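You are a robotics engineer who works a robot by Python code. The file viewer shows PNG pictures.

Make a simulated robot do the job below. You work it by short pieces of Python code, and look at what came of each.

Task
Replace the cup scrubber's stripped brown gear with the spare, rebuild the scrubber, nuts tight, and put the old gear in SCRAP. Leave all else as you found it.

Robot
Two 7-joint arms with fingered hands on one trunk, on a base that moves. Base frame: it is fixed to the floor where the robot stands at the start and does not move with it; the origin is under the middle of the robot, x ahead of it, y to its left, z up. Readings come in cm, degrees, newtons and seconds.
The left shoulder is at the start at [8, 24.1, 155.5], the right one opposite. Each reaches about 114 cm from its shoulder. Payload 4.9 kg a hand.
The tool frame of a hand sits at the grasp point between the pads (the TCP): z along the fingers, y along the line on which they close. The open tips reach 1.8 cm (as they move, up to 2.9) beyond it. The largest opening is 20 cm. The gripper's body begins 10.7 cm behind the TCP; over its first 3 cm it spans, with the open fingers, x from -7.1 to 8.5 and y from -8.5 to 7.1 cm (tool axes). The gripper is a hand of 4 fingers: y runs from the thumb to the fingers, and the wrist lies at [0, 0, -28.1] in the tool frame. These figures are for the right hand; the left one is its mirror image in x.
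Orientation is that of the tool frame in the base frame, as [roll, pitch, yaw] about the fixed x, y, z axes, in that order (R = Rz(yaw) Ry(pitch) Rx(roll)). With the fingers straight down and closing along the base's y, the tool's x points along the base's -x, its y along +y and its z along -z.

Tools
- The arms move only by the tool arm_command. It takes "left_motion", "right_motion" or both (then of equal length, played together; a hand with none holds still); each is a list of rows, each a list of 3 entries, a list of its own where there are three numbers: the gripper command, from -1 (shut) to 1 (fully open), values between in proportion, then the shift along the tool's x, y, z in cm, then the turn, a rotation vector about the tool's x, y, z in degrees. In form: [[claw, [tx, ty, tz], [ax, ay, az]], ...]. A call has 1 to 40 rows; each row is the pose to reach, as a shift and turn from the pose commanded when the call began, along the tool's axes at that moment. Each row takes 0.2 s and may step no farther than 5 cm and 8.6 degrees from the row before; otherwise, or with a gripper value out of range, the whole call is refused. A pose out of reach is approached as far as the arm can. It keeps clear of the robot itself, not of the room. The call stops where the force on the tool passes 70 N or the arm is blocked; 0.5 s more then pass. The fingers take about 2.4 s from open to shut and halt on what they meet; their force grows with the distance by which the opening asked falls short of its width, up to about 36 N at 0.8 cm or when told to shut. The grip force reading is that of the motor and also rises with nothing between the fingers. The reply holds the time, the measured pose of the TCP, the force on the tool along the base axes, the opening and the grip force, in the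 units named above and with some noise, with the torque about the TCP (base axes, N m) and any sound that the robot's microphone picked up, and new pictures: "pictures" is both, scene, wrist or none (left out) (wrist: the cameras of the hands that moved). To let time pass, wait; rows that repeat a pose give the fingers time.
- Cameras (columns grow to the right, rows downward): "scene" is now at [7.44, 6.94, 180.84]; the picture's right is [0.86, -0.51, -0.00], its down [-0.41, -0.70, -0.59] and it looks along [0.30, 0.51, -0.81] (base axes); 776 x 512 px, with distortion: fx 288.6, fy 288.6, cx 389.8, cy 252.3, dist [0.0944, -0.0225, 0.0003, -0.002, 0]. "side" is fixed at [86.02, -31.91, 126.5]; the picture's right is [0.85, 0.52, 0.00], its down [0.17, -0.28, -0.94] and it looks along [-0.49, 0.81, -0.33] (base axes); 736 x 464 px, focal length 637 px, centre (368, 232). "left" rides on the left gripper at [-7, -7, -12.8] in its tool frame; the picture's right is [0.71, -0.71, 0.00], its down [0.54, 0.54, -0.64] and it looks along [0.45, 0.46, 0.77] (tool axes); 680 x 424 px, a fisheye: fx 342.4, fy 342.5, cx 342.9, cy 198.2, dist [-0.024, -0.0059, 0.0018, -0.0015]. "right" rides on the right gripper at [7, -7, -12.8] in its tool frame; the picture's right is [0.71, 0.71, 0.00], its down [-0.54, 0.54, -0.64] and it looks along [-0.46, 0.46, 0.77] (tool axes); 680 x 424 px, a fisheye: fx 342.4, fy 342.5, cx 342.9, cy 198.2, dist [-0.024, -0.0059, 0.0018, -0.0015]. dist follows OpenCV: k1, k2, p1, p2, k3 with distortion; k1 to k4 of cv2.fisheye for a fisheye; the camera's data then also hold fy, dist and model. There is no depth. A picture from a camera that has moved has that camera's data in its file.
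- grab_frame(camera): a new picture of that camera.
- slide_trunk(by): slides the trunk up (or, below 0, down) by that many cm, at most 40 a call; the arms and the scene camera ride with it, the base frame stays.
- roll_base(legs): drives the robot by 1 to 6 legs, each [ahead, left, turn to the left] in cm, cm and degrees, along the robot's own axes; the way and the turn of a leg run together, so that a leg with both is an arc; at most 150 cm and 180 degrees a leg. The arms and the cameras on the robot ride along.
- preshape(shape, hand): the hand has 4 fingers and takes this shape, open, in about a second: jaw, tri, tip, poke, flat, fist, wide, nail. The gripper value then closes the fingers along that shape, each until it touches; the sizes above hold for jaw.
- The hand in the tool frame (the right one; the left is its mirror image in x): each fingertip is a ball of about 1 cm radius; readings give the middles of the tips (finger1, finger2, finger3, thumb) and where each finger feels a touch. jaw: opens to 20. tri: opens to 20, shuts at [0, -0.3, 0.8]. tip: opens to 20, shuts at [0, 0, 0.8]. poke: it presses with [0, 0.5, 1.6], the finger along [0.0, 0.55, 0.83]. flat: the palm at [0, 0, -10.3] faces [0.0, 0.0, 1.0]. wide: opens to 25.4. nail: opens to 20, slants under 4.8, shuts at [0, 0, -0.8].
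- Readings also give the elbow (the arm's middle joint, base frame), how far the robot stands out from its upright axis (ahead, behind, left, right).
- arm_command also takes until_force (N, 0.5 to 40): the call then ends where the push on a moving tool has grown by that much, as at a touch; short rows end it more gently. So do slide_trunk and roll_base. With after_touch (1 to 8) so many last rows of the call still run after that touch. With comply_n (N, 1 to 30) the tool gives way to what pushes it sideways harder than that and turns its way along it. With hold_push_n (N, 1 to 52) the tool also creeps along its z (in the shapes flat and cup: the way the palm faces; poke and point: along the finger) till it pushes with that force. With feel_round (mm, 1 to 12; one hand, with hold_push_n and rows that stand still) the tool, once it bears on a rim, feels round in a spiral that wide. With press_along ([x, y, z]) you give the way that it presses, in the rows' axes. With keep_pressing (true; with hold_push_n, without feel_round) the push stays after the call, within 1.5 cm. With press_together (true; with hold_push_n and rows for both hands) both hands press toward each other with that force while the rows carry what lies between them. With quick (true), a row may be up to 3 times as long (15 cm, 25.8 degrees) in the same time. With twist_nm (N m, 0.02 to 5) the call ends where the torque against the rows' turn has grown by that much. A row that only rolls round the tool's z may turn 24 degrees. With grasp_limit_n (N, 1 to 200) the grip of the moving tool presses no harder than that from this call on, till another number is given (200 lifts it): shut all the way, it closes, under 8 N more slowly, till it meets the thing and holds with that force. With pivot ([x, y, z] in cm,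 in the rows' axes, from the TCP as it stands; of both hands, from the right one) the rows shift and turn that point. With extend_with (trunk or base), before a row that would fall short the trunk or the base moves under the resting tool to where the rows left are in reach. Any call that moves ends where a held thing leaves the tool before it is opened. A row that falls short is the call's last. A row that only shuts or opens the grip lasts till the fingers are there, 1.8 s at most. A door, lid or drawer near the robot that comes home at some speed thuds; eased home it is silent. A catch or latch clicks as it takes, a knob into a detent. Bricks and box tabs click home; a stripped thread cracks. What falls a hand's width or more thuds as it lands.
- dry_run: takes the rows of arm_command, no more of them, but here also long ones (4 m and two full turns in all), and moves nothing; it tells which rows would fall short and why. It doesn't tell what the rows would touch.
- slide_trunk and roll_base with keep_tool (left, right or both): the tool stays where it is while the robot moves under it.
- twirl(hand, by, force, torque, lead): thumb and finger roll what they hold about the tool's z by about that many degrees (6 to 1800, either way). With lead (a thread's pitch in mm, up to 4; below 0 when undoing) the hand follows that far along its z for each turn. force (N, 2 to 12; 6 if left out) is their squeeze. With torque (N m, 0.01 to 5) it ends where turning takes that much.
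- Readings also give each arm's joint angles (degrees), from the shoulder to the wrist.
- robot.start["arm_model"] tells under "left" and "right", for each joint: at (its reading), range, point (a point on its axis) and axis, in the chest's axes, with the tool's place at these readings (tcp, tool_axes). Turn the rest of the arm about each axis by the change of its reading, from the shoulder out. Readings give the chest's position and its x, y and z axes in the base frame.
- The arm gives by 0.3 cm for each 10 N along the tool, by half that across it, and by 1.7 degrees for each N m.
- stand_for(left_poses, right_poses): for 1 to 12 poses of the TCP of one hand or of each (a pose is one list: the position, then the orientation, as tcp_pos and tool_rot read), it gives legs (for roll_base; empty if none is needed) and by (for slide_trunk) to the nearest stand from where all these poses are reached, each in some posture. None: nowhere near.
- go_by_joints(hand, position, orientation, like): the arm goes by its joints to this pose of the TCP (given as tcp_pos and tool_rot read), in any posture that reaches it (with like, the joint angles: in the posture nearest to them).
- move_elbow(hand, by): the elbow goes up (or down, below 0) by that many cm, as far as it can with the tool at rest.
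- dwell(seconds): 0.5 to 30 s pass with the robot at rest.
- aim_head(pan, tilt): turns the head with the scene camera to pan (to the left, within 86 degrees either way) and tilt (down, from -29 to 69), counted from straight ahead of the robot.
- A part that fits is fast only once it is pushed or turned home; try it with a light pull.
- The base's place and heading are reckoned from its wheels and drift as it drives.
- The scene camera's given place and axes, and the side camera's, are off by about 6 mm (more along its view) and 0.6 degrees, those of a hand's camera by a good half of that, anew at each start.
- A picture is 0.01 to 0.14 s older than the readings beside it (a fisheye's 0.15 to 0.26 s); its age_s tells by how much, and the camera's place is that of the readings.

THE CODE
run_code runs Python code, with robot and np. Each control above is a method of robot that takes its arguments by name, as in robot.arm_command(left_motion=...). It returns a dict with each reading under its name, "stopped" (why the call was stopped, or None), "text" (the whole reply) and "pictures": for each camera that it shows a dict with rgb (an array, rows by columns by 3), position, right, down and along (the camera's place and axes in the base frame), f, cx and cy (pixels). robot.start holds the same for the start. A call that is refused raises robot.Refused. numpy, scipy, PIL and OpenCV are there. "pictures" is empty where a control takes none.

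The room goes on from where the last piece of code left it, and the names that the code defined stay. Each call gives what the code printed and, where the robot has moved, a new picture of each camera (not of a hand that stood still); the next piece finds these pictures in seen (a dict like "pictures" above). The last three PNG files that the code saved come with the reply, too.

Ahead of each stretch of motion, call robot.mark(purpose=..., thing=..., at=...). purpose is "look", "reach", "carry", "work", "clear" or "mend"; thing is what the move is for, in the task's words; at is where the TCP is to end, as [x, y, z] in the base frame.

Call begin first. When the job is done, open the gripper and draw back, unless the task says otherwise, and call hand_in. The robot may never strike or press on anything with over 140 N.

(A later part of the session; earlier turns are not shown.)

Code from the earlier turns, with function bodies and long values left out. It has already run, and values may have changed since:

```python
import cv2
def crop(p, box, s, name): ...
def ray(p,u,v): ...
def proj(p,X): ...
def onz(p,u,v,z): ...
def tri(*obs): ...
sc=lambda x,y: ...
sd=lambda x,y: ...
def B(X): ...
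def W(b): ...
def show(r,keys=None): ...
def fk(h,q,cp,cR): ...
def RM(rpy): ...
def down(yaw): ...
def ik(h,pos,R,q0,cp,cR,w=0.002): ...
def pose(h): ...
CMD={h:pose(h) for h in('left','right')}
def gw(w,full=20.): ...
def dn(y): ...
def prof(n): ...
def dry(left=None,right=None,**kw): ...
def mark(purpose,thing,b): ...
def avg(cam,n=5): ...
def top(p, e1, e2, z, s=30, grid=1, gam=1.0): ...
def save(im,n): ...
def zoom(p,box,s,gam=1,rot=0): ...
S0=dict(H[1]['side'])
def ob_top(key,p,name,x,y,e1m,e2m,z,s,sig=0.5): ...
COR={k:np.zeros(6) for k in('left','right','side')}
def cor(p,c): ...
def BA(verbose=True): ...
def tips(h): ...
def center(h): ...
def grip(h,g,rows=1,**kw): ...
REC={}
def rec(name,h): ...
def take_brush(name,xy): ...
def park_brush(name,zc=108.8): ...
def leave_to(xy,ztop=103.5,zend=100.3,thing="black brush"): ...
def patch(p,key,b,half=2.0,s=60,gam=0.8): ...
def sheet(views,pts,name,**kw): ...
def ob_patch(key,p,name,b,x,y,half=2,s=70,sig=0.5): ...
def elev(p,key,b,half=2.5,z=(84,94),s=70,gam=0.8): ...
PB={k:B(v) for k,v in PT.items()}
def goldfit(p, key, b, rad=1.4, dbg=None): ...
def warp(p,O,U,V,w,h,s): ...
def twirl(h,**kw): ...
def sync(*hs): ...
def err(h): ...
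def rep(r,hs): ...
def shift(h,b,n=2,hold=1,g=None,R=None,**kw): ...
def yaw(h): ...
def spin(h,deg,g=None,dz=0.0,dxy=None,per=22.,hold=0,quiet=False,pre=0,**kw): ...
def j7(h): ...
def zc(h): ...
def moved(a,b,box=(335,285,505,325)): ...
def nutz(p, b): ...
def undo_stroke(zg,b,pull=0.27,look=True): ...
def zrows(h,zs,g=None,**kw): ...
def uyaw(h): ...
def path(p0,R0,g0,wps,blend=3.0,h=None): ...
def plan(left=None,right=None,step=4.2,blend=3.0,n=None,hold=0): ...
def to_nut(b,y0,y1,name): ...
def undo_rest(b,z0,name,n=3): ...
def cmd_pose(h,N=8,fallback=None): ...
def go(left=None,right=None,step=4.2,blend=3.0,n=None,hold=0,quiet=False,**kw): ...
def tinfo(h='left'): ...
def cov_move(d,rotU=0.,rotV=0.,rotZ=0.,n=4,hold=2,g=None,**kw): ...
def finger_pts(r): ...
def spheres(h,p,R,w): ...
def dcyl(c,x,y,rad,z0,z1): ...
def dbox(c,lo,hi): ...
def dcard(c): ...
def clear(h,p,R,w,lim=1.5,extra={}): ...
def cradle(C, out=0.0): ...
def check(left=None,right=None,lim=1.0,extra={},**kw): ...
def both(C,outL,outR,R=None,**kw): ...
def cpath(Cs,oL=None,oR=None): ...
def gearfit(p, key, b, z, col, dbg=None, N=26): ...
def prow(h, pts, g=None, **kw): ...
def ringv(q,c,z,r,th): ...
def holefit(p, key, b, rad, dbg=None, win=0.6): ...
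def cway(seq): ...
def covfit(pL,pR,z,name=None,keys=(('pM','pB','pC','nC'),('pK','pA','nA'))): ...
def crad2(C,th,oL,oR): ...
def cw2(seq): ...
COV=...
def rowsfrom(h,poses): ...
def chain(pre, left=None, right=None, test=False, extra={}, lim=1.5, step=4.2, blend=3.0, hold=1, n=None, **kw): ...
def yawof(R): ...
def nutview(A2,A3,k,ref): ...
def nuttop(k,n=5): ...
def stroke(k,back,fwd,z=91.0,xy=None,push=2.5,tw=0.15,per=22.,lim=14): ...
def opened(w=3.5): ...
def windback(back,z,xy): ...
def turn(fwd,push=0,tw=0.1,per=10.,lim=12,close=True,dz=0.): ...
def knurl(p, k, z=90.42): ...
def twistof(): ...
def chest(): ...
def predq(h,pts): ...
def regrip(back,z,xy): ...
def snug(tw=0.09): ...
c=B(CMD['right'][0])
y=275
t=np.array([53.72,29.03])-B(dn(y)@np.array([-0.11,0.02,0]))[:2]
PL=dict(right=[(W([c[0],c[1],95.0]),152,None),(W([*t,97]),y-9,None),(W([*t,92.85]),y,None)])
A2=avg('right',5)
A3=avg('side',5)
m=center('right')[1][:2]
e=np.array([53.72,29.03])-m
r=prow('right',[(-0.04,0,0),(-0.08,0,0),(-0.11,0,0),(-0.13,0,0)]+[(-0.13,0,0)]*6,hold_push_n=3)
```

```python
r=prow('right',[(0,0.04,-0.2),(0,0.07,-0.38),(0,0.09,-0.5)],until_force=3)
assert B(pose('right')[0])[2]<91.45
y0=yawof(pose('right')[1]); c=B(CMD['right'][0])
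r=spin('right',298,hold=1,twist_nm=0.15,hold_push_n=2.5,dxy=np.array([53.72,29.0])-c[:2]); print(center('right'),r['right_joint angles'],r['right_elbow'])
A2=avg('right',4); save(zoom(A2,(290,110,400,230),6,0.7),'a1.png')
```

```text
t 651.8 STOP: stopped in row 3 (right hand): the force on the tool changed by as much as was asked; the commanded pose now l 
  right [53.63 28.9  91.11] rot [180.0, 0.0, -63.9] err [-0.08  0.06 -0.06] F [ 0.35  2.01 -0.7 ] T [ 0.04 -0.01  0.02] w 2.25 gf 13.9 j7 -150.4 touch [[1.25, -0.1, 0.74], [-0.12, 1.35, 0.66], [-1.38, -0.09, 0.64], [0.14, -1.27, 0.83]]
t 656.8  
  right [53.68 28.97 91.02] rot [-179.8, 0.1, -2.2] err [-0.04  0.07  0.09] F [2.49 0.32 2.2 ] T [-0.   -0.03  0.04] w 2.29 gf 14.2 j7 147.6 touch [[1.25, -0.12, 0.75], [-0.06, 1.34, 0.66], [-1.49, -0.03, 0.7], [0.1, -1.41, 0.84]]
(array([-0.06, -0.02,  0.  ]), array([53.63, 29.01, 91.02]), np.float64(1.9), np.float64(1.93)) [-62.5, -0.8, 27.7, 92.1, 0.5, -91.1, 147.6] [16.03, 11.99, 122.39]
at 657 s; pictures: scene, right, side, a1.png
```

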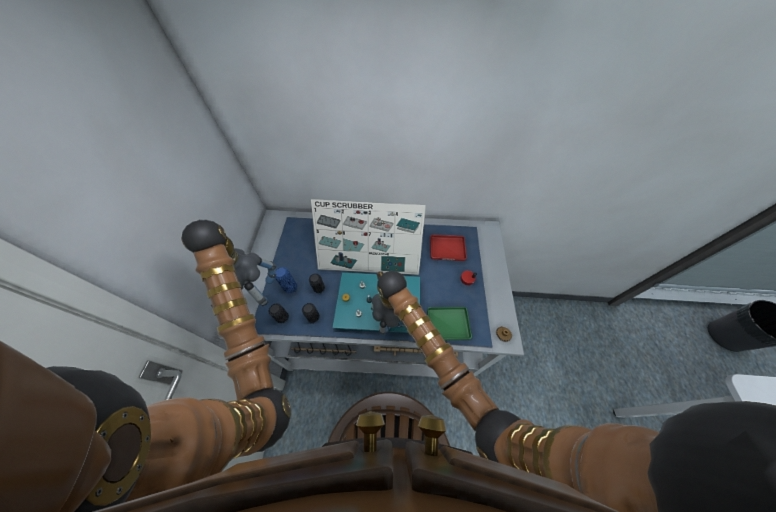

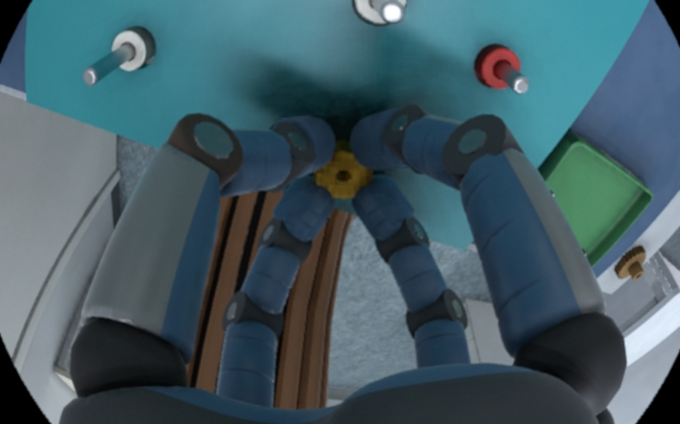

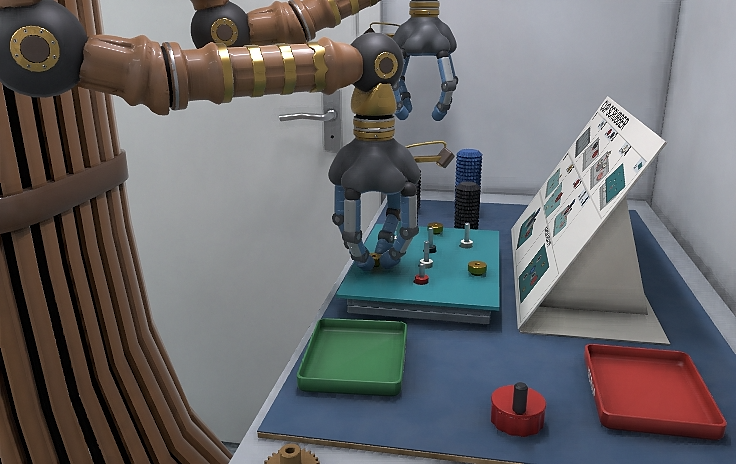

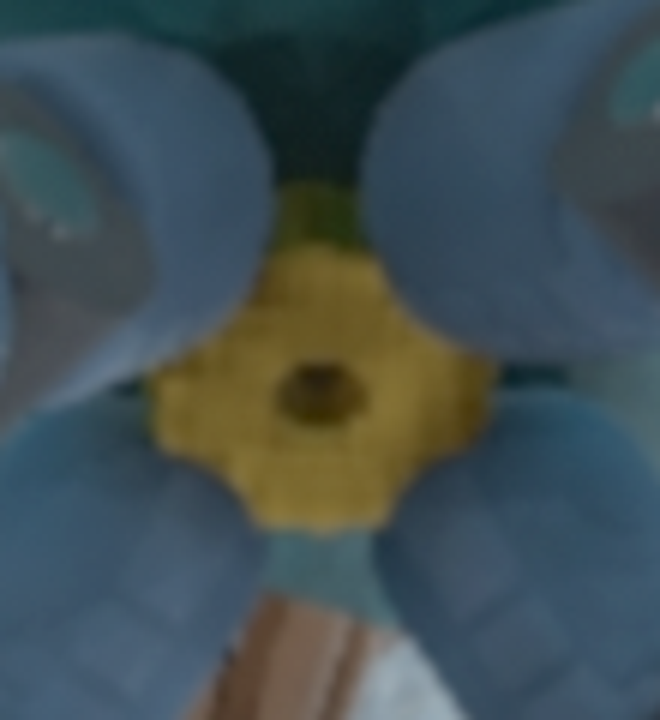

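```python
r=regrip(305,91.05,(53.73,29.02)); print(r['right_joint angles'])
r=turn(308,tw=0.15,per=22.,lim=14,dz=-0.08); assert not r['stopped']
r=regrip(308,91.0,(53.73,29.02)); print(r['right_joint angles'])
r=turn(308,tw=0.12,per=22.,lim=14,dz=-0.08)
A2=avg('right',4); save(zoom(A2,(290,110,400,230),6,0.7),'a1.png')
```

```text
t 658.3  
  right [53.7  28.93 91.01] rot [-179.9, 0.1, -1.8] err [-0.03  0.03  0.08] F [1.23 0.06 0.94] T [ 0.02 -0.03  0.  ] w 3.94 gf 0.1 j7 147.4 touch None
  centre [ 0.02 -0.05  0.  ] [53.74 28.97 91.01] 3.75 3.9
t 662.3  
  right [53.74 29.18 91.01] rot [179.7, -0.1, -56.6] err [ 0.04  0.19 -0.07] F [-0.37 -0.39  0.1 ] T [-0.01 -0.01  0.01] w 3.95 gf 0.1 j7 -157.9 touch None
[-53.6, -0.3, 18.8, 91.7, 0.2, -91.5, -157.9]
t 663.7  
  right [53.66 29.05 91.02] rot [179.7, 0.0, -56.7] err [-0.04  0.06 -0.06] F [-0.01 -0.4   0.18] T [-0.03  0.01  0.04] w 2.21 gf 9.9 j7 -157.8 touch [[1.52, 0.06, 0.79], [-0.18, 1.29, 0.78], [-1.24, -0.03, 0.79], [0.13, -1.42, 0.79]]
  centre [ 0.13 -0.02  0.  ] [53.71 28.93 91.02] 1.95 2.04
t 667.7  
  right [53.77 29.06 90.92] rot [179.7, 0.0, -5.0] err [ 0.06  0.04 -0.06] F [-1.62 -3.34  0.3 ] T [-0.06  0.03  0.03] w 2.21 gf 13.3 j7 150.5 touch [[1.41, 0.08, 0.73], [-0.07, 1.43, 0.75], [-1.23, -0.04, 0.82], [0.09, -1.3, 0.7]]
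  turned 308.3 (array([0.09, 0.01, 0.  ]), array([53.85, 29.02, 90.92]), np.float64(2.04), np.float64(2.11)) [-45.2, -0.3, 10.2, 91.5, -0.1, -91.3, 150.5]
t 670.0  
  right [53.78 29.03 90.9 ] rot [179.7, 0.1, -4.9] err [ 0.06  0.01 -0.08] F [-0.24 -0.45 -0.29] T [ 0.   -0.02  0.03] w 3.86 gf 0.0 j7 150.4 touch None
  centre [0.02 0.02 0.  ] [53.78 29.   90.9 ] 3.87 3.8
t 674.1  
  right [53.83 29.04 91.02] rot [-180.0, 0.1, -56.7] err [0.08 0.01 0.03] F [-0.3   0.87 -0.1 ] T [-0.02 -0.02 -0.02] w 3.81 gf 0.0 j7 -157.8 touch None
[-39.8, -0.5, 5.1, 91.8, 0.1, -91.3, -157.8]
t 675.7  
  right [53.87 29.15 90.94] rot [-180.0, 0.0, -56.9] err [ 0.12  0.12 -0.05] F [ 1.11 -0.01  0.18] T [ 0.02 -0.04  0.01] w 2.13 gf 13.9 j7 -157.7 touch [[1.42, 0.12, 0.83], [-0.21, 1.34, 0.64], [-1.31, -0.27, 0.75], [0.15, -1.27, 0.79]]
  centre [0.03 0.04 0.  ] [53.84 29.12 90.94] 2.18 2.01
t 679.6  
  right [53.71 29.14 90.89] rot [-179.9, 0.3, -4.7] err [-0.05  0.11  0.  ] F [ 0.56 -2.69  0.3 ] T [ 0.02 -0.04  0.02] w 2.12 gf 14.5 j7 150.0 touch [[1.39, 0.09, 0.76], [-0.26, 1.37, 0.62], [-1.19, -0.11, 0.76], [0.16, -1.27, 0.8]]
  turned 307.8 (array([0.01, 0.09, 0.  ]), array([53.69, 29.06, 90.89]), np.float64(2.14), np.float64(2.11)) [-34.1, -0.5, -0.5, 91.6, 0.3, -91.1, 150.0]
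at 680 s; pictures: scene, side, a1.png
```

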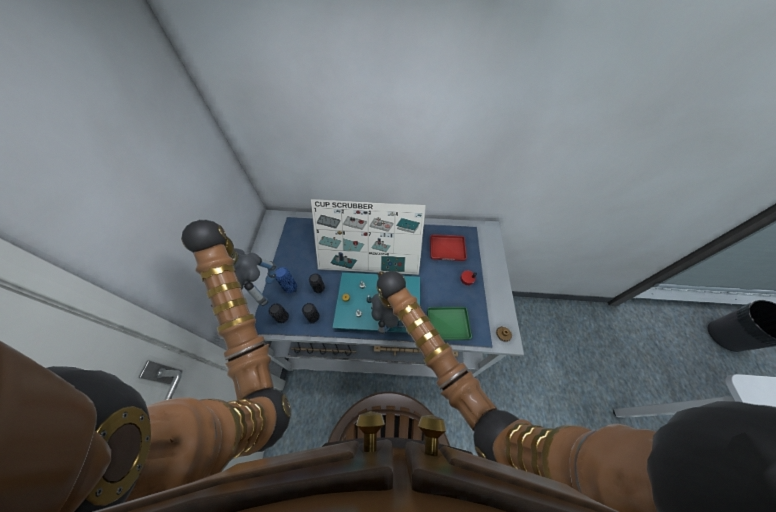

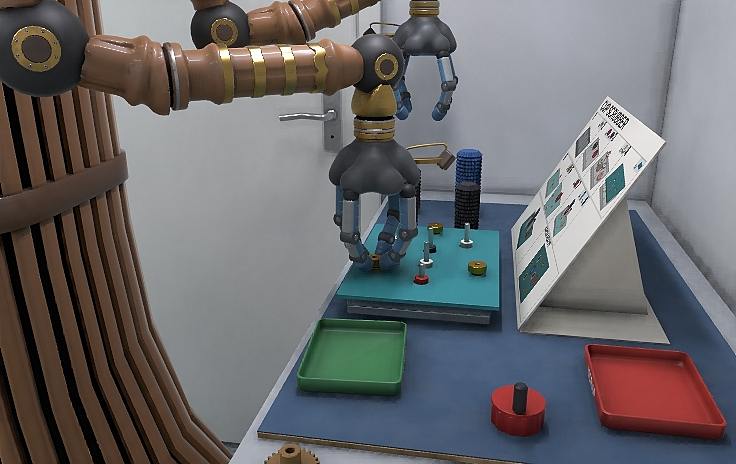

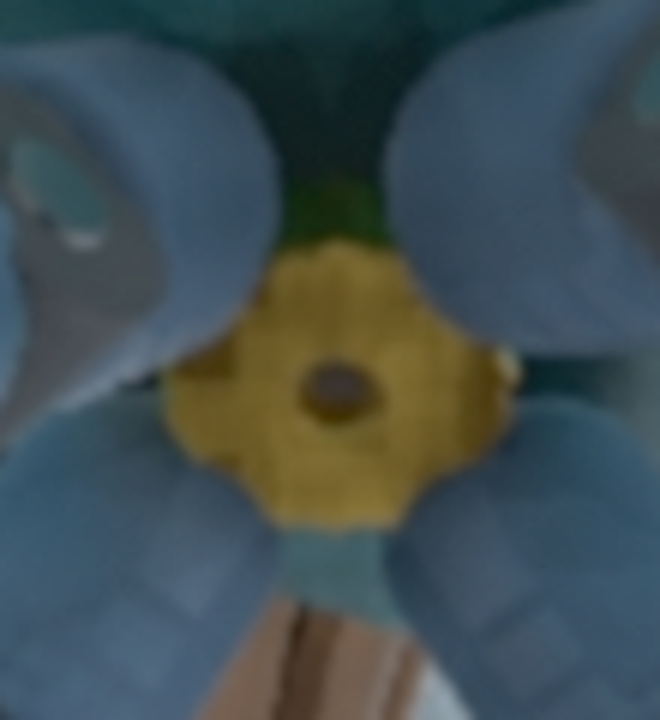

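```python
r=regrip(308,90.92,(53.72,28.98)); print(r['right_joint angles'])
r=turn(312,tw=0.1,per=9.8,lim=12,dz=-0.03)
A2=avg('right',4); save(zoom(A2,(290,110,400,230),6,0.7),'a1.png')
```

```text
t 681.2  
  right [53.67 29.11 90.9 ] rot [-180.0, 0.4, -4.5] err [-0.1   0.08  0.01] F [ 0.16 -0.95  0.01] T [ 0.03  0.04 -0.02] w 3.9 gf 0.0 j7 149.8 touch None
  centre [-0.02 -0.01  0.  ] [53.66 29.13 90.9 ] 3.87 3.81
t 685.0  
  right [53.7  28.88 90.89] rot [180.0, -0.1, -56.6] err [ 0.02 -0.14 -0.05] F [-0.11  0.26 -0.7 ] T [0.   0.   0.02] w 3.9 gf 0.1 j7 -158.0 touch None
[-31.3, -0.7, -3.4, 91.8, -0.2, -91.0, -158.0]
t 686.3  
  right [53.76 28.89 90.91] rot [-179.9, -0.1, -56.8] err [ 0.08 -0.13 -0.03] F [ 0.8  -0.2   0.38] T [ 0.01 -0.08  0.03] w 2.25 gf 8.4 j7 -157.8 touch [[1.4, 0.13, 0.88], [-0.22, 1.28, 0.77], [-1.43, -0.14, 0.85], [0.14, -1.44, 0.8]]
  centre [-0.01 -0.01  0.  ] [53.76 28.9  90.91] 2.18 2.19
t 692.9 STOP: stopped in row 29 (right hand): the torque grew by the amount asked; the commanded pose is now the measured on 
  right [53.76 29.03 90.81] rot [-179.9, 0.0, 47.5] err [ 0.03  0.02 -0.04] F [ 0.93 -0.36 -0.5 ] T [ 0.01 -0.01  0.21] w 2.14 gf 11.8 j7 97.9 touch [[1.38, 0.03, 0.8], [0.05, 1.42, 0.77], [-1.26, -0.02, 0.73], [-0.22, -1.2, 0.78]]
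  turned 255.7 (array([0.01, 0.1 , 0.  ]), array([53.8 , 28.94, 90.81]), np.float64(1.99), np.float64(1.98)) [-27.8, -0.5, -6.8, 91.6, 0.0, -91.0, 97.9]
at 693 s; pictures: scene, right, side, a1.png
```

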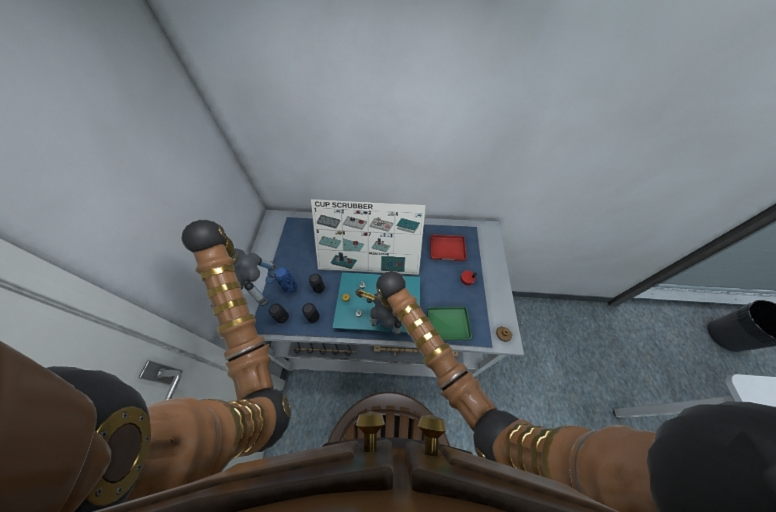

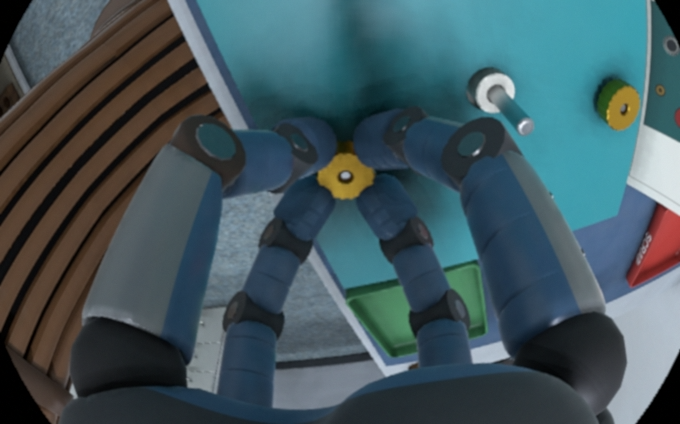

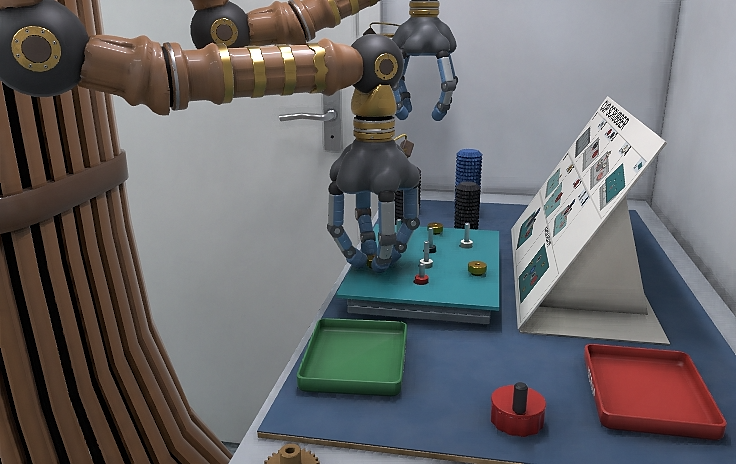

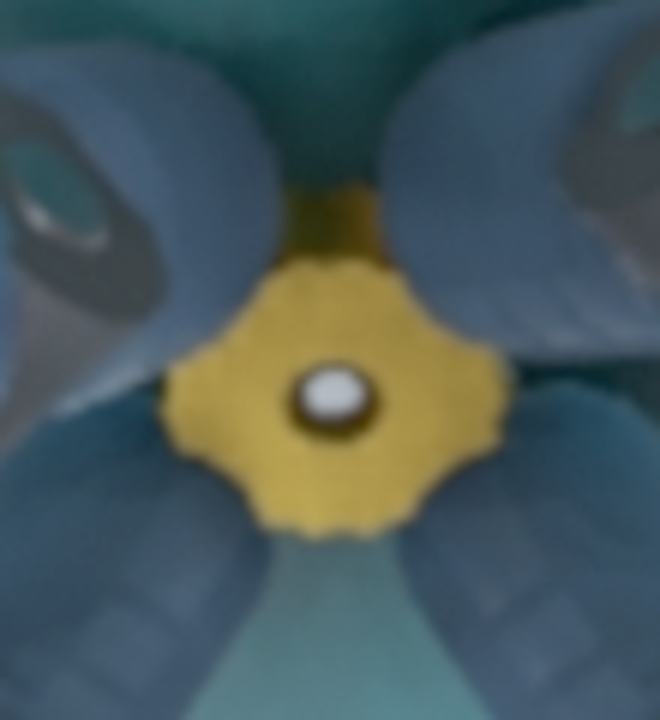

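```python
mark('clear','nut',[53.75,29.0,96.5])
r=grip('right',gw(4.1),rows=2); print(opened(3.4),uyaw('right'))
rec('nA_tight','right')
for k in('crank_home','crank_park'): print(k,B(REC[k]['pose'][0]),yawof(REC[k]['pose'][1])%360,REC[k]['tips'].tolist(),REC[k]['touch'],REC[k]['q'])
save(np.hstack([REC[k]['pic']['rgb'] for k in('crank_home','crank_park')]),'a1.png')
A3=avg('side',6)
save(np.hstack([top(cor(A3,COR['side']),(69,79),(-7,3),87.5,s=60),cv2.resize(elev(A3,'side',[74,-1.95],half=4,z=(84,92),s=75),(600,600))]),'a2.png')
```

```text
t 694.2  
  right [53.72 29.02 90.84] rot [-180.0, 0.1, 47.3] err [-0.01  0.01 -0.01] F [ 0.49 -0.11 -0.06] T [0.01 0.01 0.02] w 4.17 gf 0.0 j7 98.0 touch None
  centre [ 0.07 -0.01  0.  ] [53.78 29.06 90.84] 4.04 3.92
True 26.04332306791085
crank_home [61.31 24.5  91.02] 225.1 [[3.36, 0.07, 0.72], [0.01, 3.24, 0.82], [-3.44, -0.03, 0.83], [0.04, -3.46, 0.68]] [[2.7, -0.04, 0.69], [-0.02, 2.61, 0.77], [-2.75, 0.1, 0.86], [0.06, -2.83, 0.69]] [-23.3, 5.2, -2.4, 85.1, 0.1, -90.2, -110.0]
crank_park [74.   -1.95 86.76] 225.1 [[3.35, 0.01, 0.64], [0.0, 3.18, 0.78], [-3.44, -0.03, 0.83], [0.04, -3.46, 0.68]] [[2.74, -0.15, 0.76], [-0.03, 2.64, 0.73], [-2.81, 0.1, 0.77], [0.06, -2.77, 0.72]] [-0.5, 18.2, 8.4, 62.3, -2.3, -80.2, -142.9]
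at 694 s; pictures: scene, right, side, a1.png, a2.png
```

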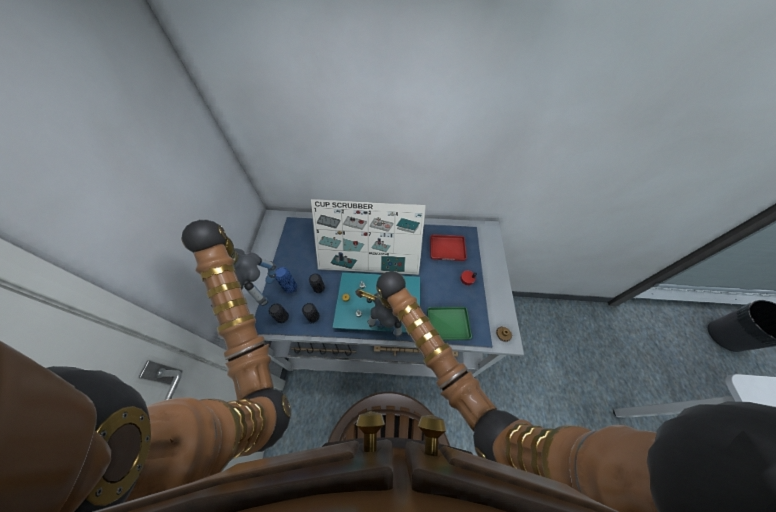

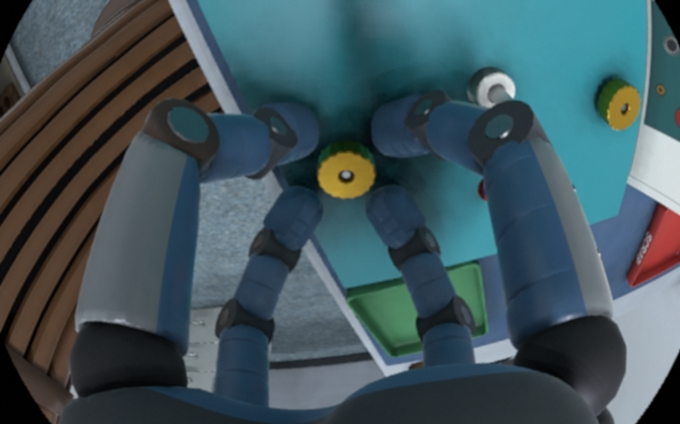

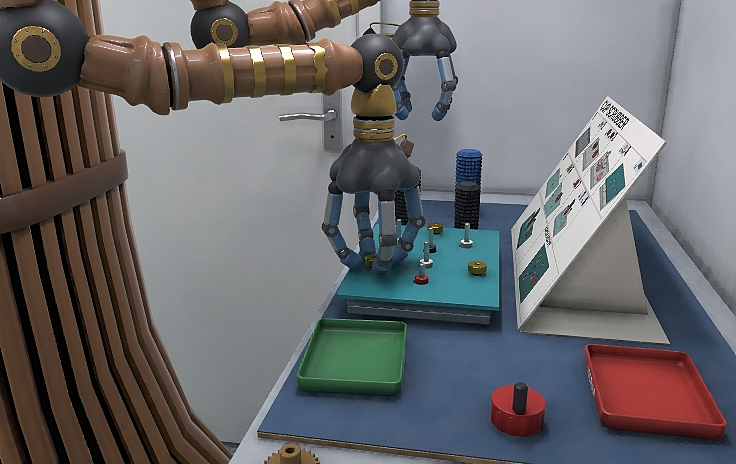

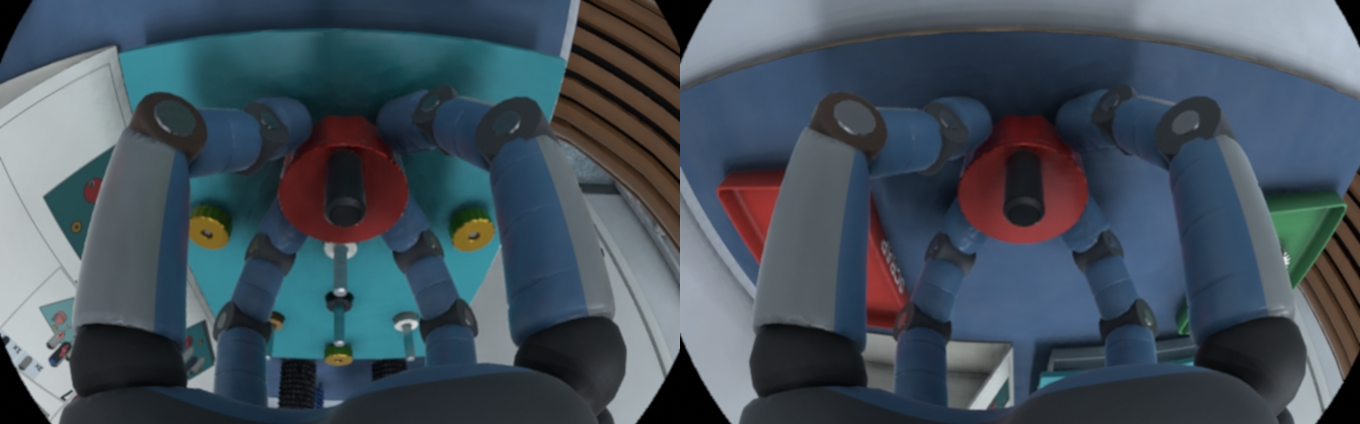

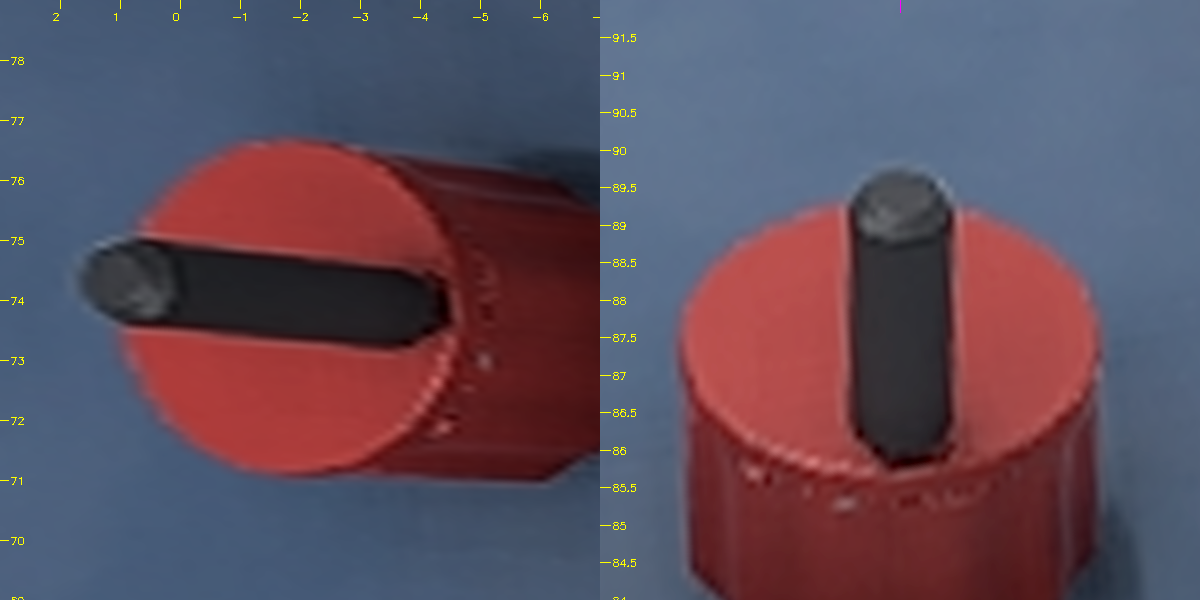

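```python
c=B(CMD['right'][0]); KP=np.array([73.92,-1.88])
HND={'handle':lambda c:np.hypot(max(np.hypot(c[0]-73.85,c[1]+3.8)-0.7,0),max(c[2]-90.6,0)),'knob':lambda c:np.hypot(max(np.hypot(c[0]-73.92,c[1]+1.88)-2.8,0),max(c[2]-87.5,0))}
NUTS={k:(lambda k:lambda c:np.hypot(max(np.hypot(c[0]-PB[k][0],c[1]-PB[k][1])-1.4,0),max(c[2]-90.42,0)))(k) for k in('nA','nB','nC')}
PL=dict(right=[(W([c[0],c[1],97]),33,None),(W([64,12,98]),85,gw(7.8)),(W([*KP,97]),130,None),(W([*KP,87.1]),135,None)])
check(**PL,extra={**COV,**HND,**NUTS},lim=2.5); dry(**PL)
print(predq('right',[([64,12,97],85),([*KP,87.1],135)]))
```

```text
20 rows; near: {('right', 'pA'): 1.96, ('right', 'studnA'): 1.78, ('right', 'cover'): 0.97, ('right', 'nA'): 0.66, ('right', 'handle'): 2.0, ('right', 'knob'): 1.08, ('right', 'mat'): 0.15, ('right', 'bench'): 0.8} hand-hand 25.0
20 rows; every row is in reach
right fingertips at the last pose, as now bent (base frame): [[66.7, 26.3, 86.2], [70.7, 27.8, 86.3], [72.3, 23.9, 86.4], [68.3, 22.3, 86.3]]
(array([  5.,  18.,  -1.,  62.,   0., -81., -50.]), np.float64(0.0))
at 694 s; pictures: scene, side
```

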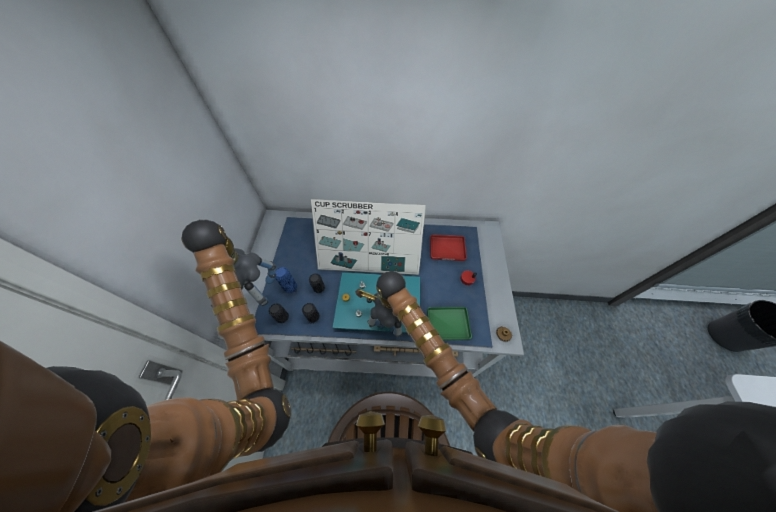

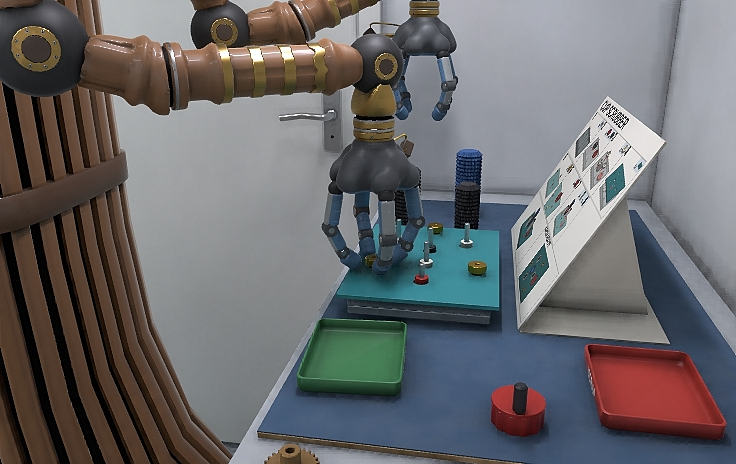

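```python
mark('reach','crank',[*KP,87.1])
r=go(**PL,hold=1); print(r['right_joint angles'],r['right_elbow'])
A2=avg('right',3); save(top(cor(A2,COR['right']),(69,79),(-7,3),87.5,s=60),'a1.png')
m=B(pose('right')[0])
if not r['stopped'] and np.hypot(*(KP-m[:2]))<0.3 and 86.85<m[2]<87.3 and not any(r.get('right_touch') or []):
    r=grip('right',-1,rows=2,grasp_limit_n=24); tinfo('right')
```

```text
t 698.7  
  right [73.71 -1.7  87.11] rot [-179.9, -0.3, 156.3] err [-0.21  0.18  0.01] F [-0.03  0.76  0.4 ] T [ 0.   -0.02 -0.02] w 7.61 gf 0.1 j7 -51.8 touch None
[0.8, 17.6, 5.9, 63.7, -1.7, -81.3, -51.8] [30.29, 14.76, 125.92]
t 700.3  
  right [73.71 -1.68 87.07] rot [-179.9, -0.3, 156.3] err [-0.21  0.2  -0.03] F [-0.16 -0.14  0.22] T [ 0.    0.   -0.01] w 4.72 gf 24.0 j7 -51.8 touch [[2.39, 0.16, 0.75], [0.06, 2.79, 0.79], [-2.91, -0.05, 0.78], [-0.08, -2.67, 0.86]]
  centre [-0.26  0.07  0.  ] [73.95 -1.81 87.07] 4.68 4.81
  tips [[3.08, -0.01, 0.8], [0.0, 3.48, 0.83], [-3.6, 0.01, 0.81], [-0.02, -3.33, 0.87]]
  touch world [[72.13, 0.12, 86.33], [75.64, 0.34, 86.28], [75.73, -3.77, 86.27], [71.88, -3.62, 86.21]]
at 700 s; pictures: scene, right, side, a1.png
```

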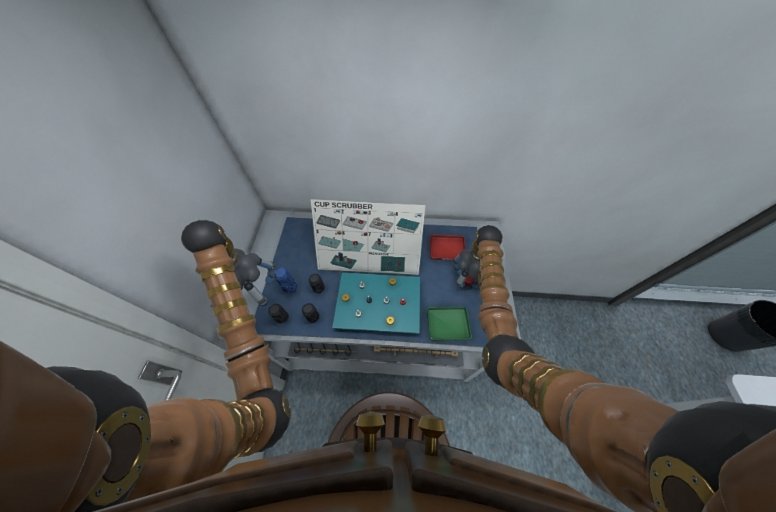

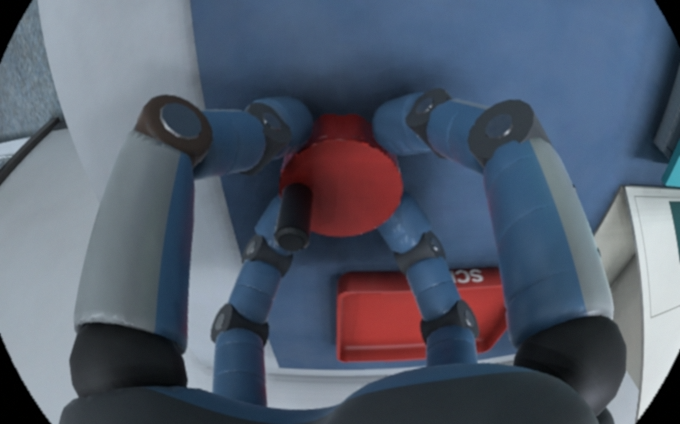

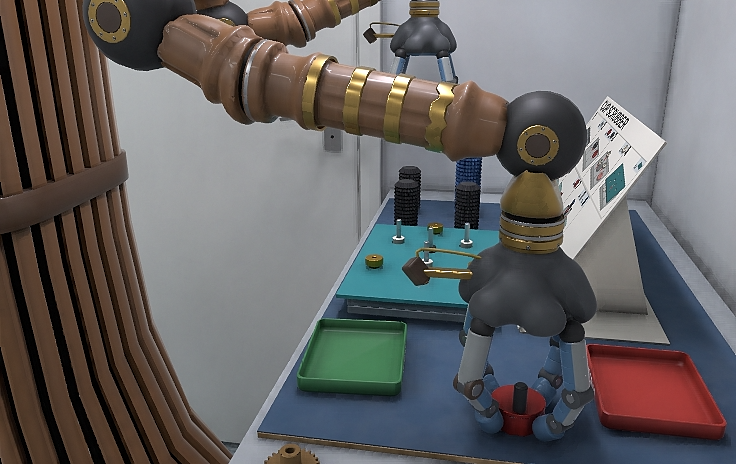

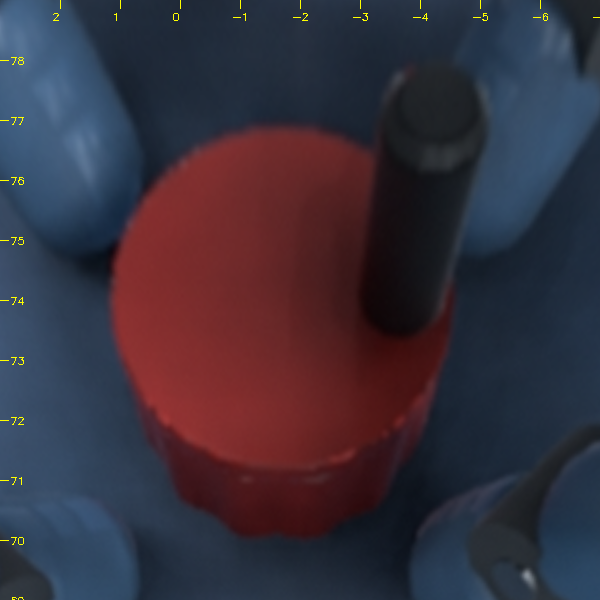

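```python
c=B(CMD['right'][0]); KOFF=np.array([-0.25,0.06,0]); KT=np.array([61.42,24.49])
t=KT-B(dn(135)@KOFF)[:2]; print(t)
mark('carry','crank',[*t,91.3])
PL=dict(right=[(W([c[0],c[1],96]),None,None),(W([*t,98.5]),None,None),(W([*t,94.3]),135,None)])
check(**PL,extra={**COV,**NUTS},lim=2.5,step=3.6,blend=2.0)
r=go(**PL,step=3.6,blend=2.0,hold=2)
print(center('right'), r['right_joint angles'])
A2=avg('right',5); A3=avg('side',5)
save(elev(A3,'side',PB['pK'],half=4,z=(88,97),s=80),'a2.png'); save(zoom(A2,(260,40,430,260),4,0.7),'a1.png')
```

```text
[61.2  24.62]
16 rows; near: {('right', 'mat'): 0.95, ('right', 'bench'): 1.6, ('right', 'pK'): 1.27} hand-hand 33.3
t 704.7  
  right [61.32 24.57 94.41] rot [-180.0, 0.1, 156.3] err [ 0.12 -0.05  0.11] F [ 0.01  0.03 -0.72] T [0.   0.03 0.03] w 4.75 gf 24.0 j7 -19.6 touch [[2.37, 0.09, 0.86], [0.04, 2.81, 0.79], [-2.95, -0.09, 0.76], [-0.1, -2.62, 0.77]]
(array([-0.3 ,  0.18,  0.  ]), array([61.67, 24.48, 94.41]), np.float64(4.59), np.float64(4.72)) [-18.8, 4.9, -7.2, 90.4, 0.6, -95.1, -19.6]
at 705 s; pictures: scene, right, side, a2.png, a1.png
```

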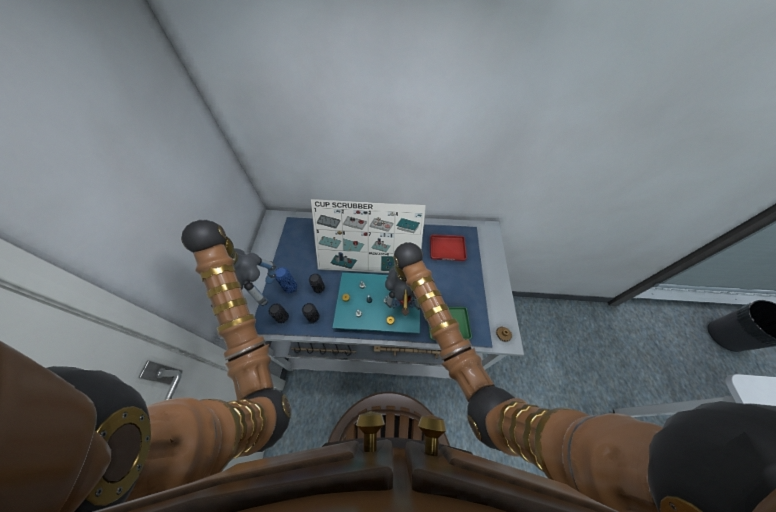

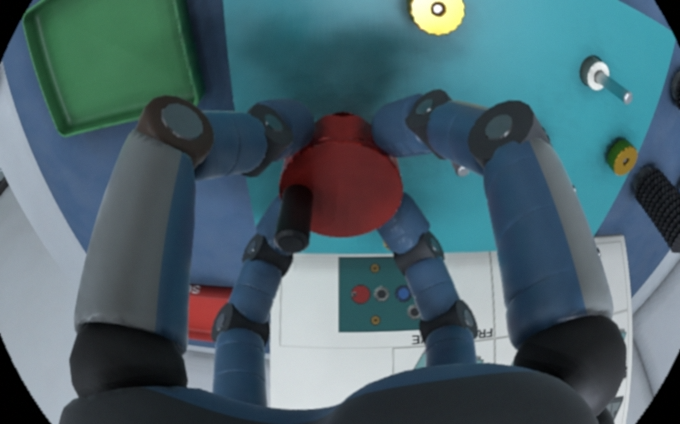

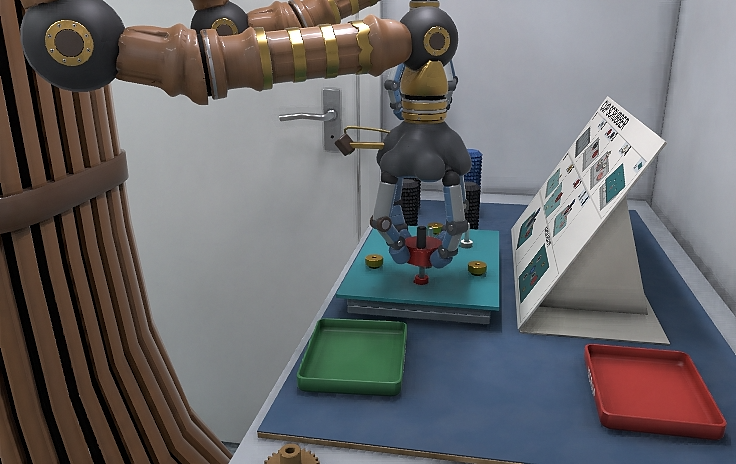

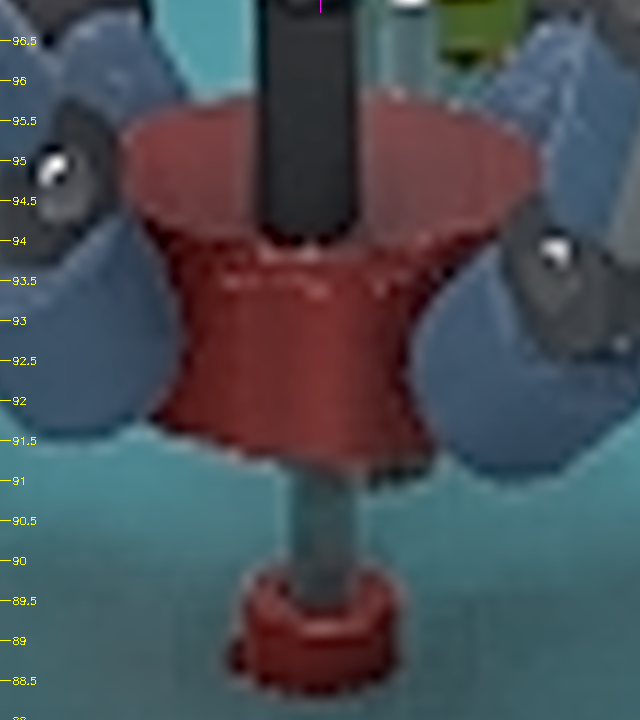

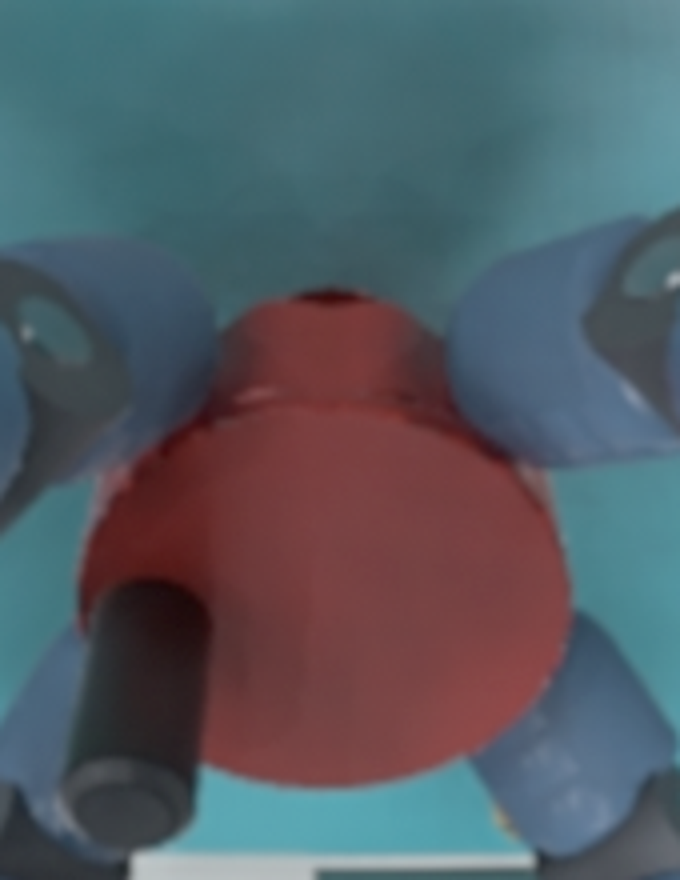

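```python
r=prow('right',[(-0.05,0.06,-z) for z in (0.15,0.35,0.55,0.75,1.0,1.3,1.7,2.1,2.4,2.7,2.9,3.1,3.3)],until_force=5)
print(center('right')); print(r['text'][-200:])
A3=avg('side',5)
save(np.hstack([elev(p,'side',PB['pK'],half=4,z=(87,96),s=80) for p in (A3,S0)]),'a2.png')
```

```text
t 707.6 STOP: stopped in row 12 (right hand): the force on the tool changed by as much as was asked; the commanded pose now  
  right [61.19 24.59 91.55] rot [-180.0, 0.1, 156.3] err [ 0.05 -0.08 -0.08] F [-0.55  1.07  0.1 ] T [-0.01 -0.01  0.01] w 4.75 gf 24.3 j7 -19.4 touch [[2.44, 0.15, 0.88], [0.14, 2.84, 0.68], [-2.93, -0.08, 0.8], [-0.12, -2.67, 0.78]]
(array([-0.3 ,  0.15,  0.  ]), array([61.51, 24.48, 91.55]), np.float64(4.59), np.float64(4.66))
21, 1.0]]
head pan, tilt: [3.0, 58.0]
stopped in row 12 (right hand): the force on the tool changed by as much as was asked; the commanded pose now lies on the row's line, as far along as the tool got
at 708 s; pictures: scene, right, side, a2.png
```

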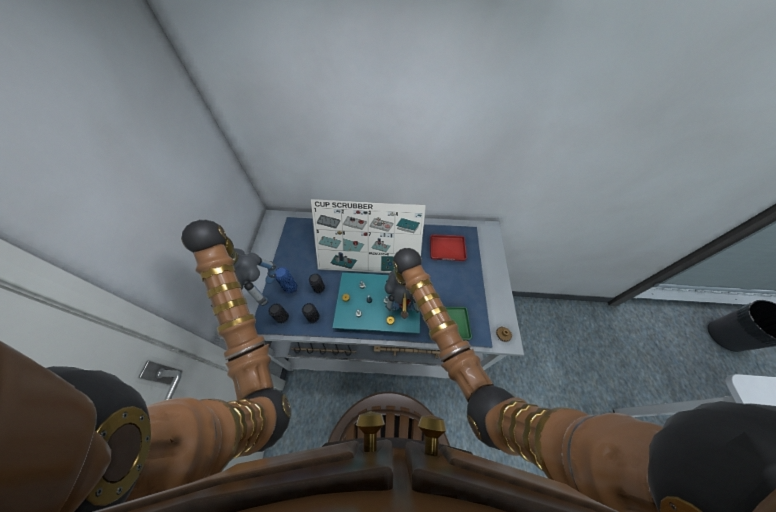

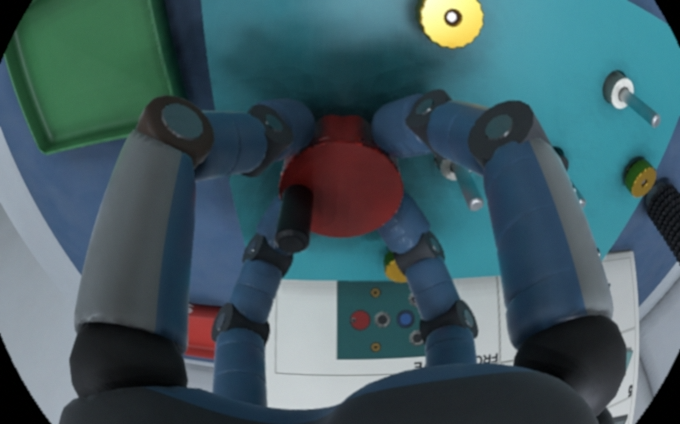

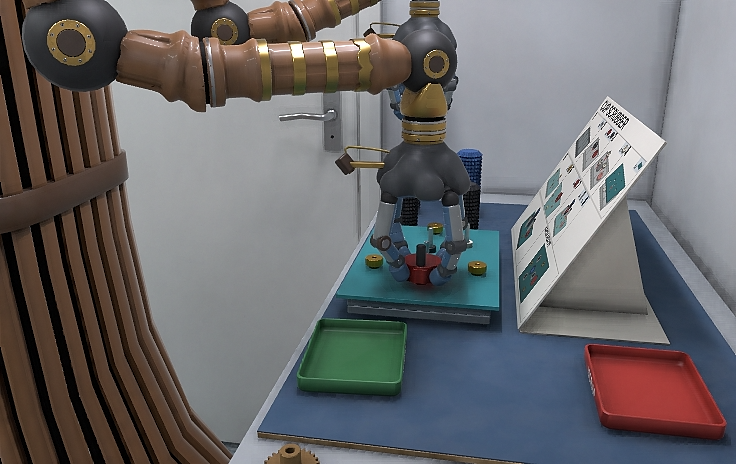

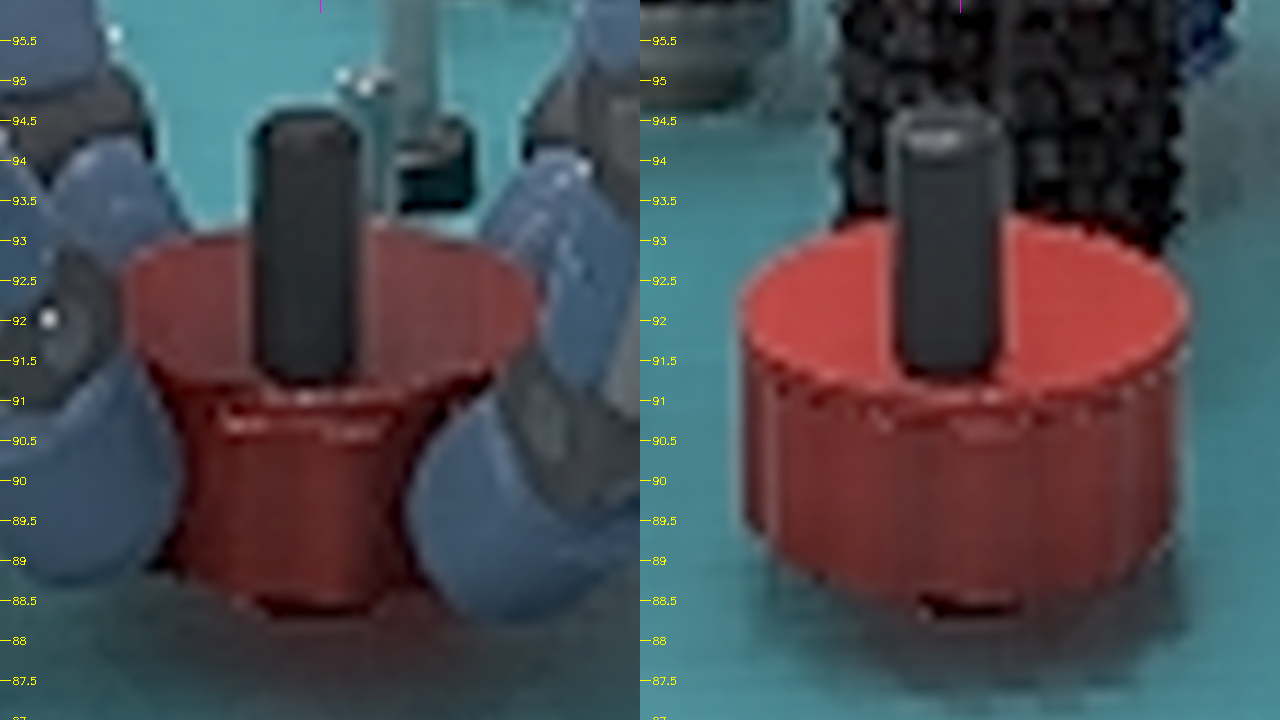

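```python
mark('work','crank',[61.2,24.6,91.4])
r=prow('right',[(0,0,-z) for z in (0.15,0.3,0.45,0.6,0.75,0.9)],until_force=15); print([l for l in r['text'].split('\n') if 'sound' in l or 'click' in l or 'hear' in l]); tinfo('right')
A3=avg('side',5); A2=avg('right',4)
save(np.hstack([elev(p,'side',PB['pK'],half=4,z=(87,96),s=80) for p in (A3,S0)]),'a2.png')
print(B(CMD['right'][0]))
```

```text
t 709.3 STOP: stopped in row 6 (right hand): the force on the tool changed by as much as was asked; the commanded pose now l 
  right [61.2  24.6  91.53] rot [-180.0, 0.1, 156.3] err [ 0.06 -0.05 -0.02] F [-0.17  0.39  0.8 ] T [-0.   -0.01  0.  ] w 4.75 gf 23.9 j7 -19.4 touch [[2.4, 0.11, 0.77], [0.08, 2.79, 0.82], [-2.97, -0.03, 0.82], [-0.12, -2.59, 0.78]]
[]
  tips [[3.14, 0.04, 0.78], [0.02, 3.38, 0.78], [-3.6, 0.01, 0.81], [0.04, -3.18, 0.79]]
  touch world [[59.58, 26.37, 90.76], [63.11, 26.63, 90.71], [63.28, 22.48, 90.72], [59.45, 22.68, 90.75]]
[61.14 24.65 91.55]
at 709 s; pictures: scene, side, a2.png
```

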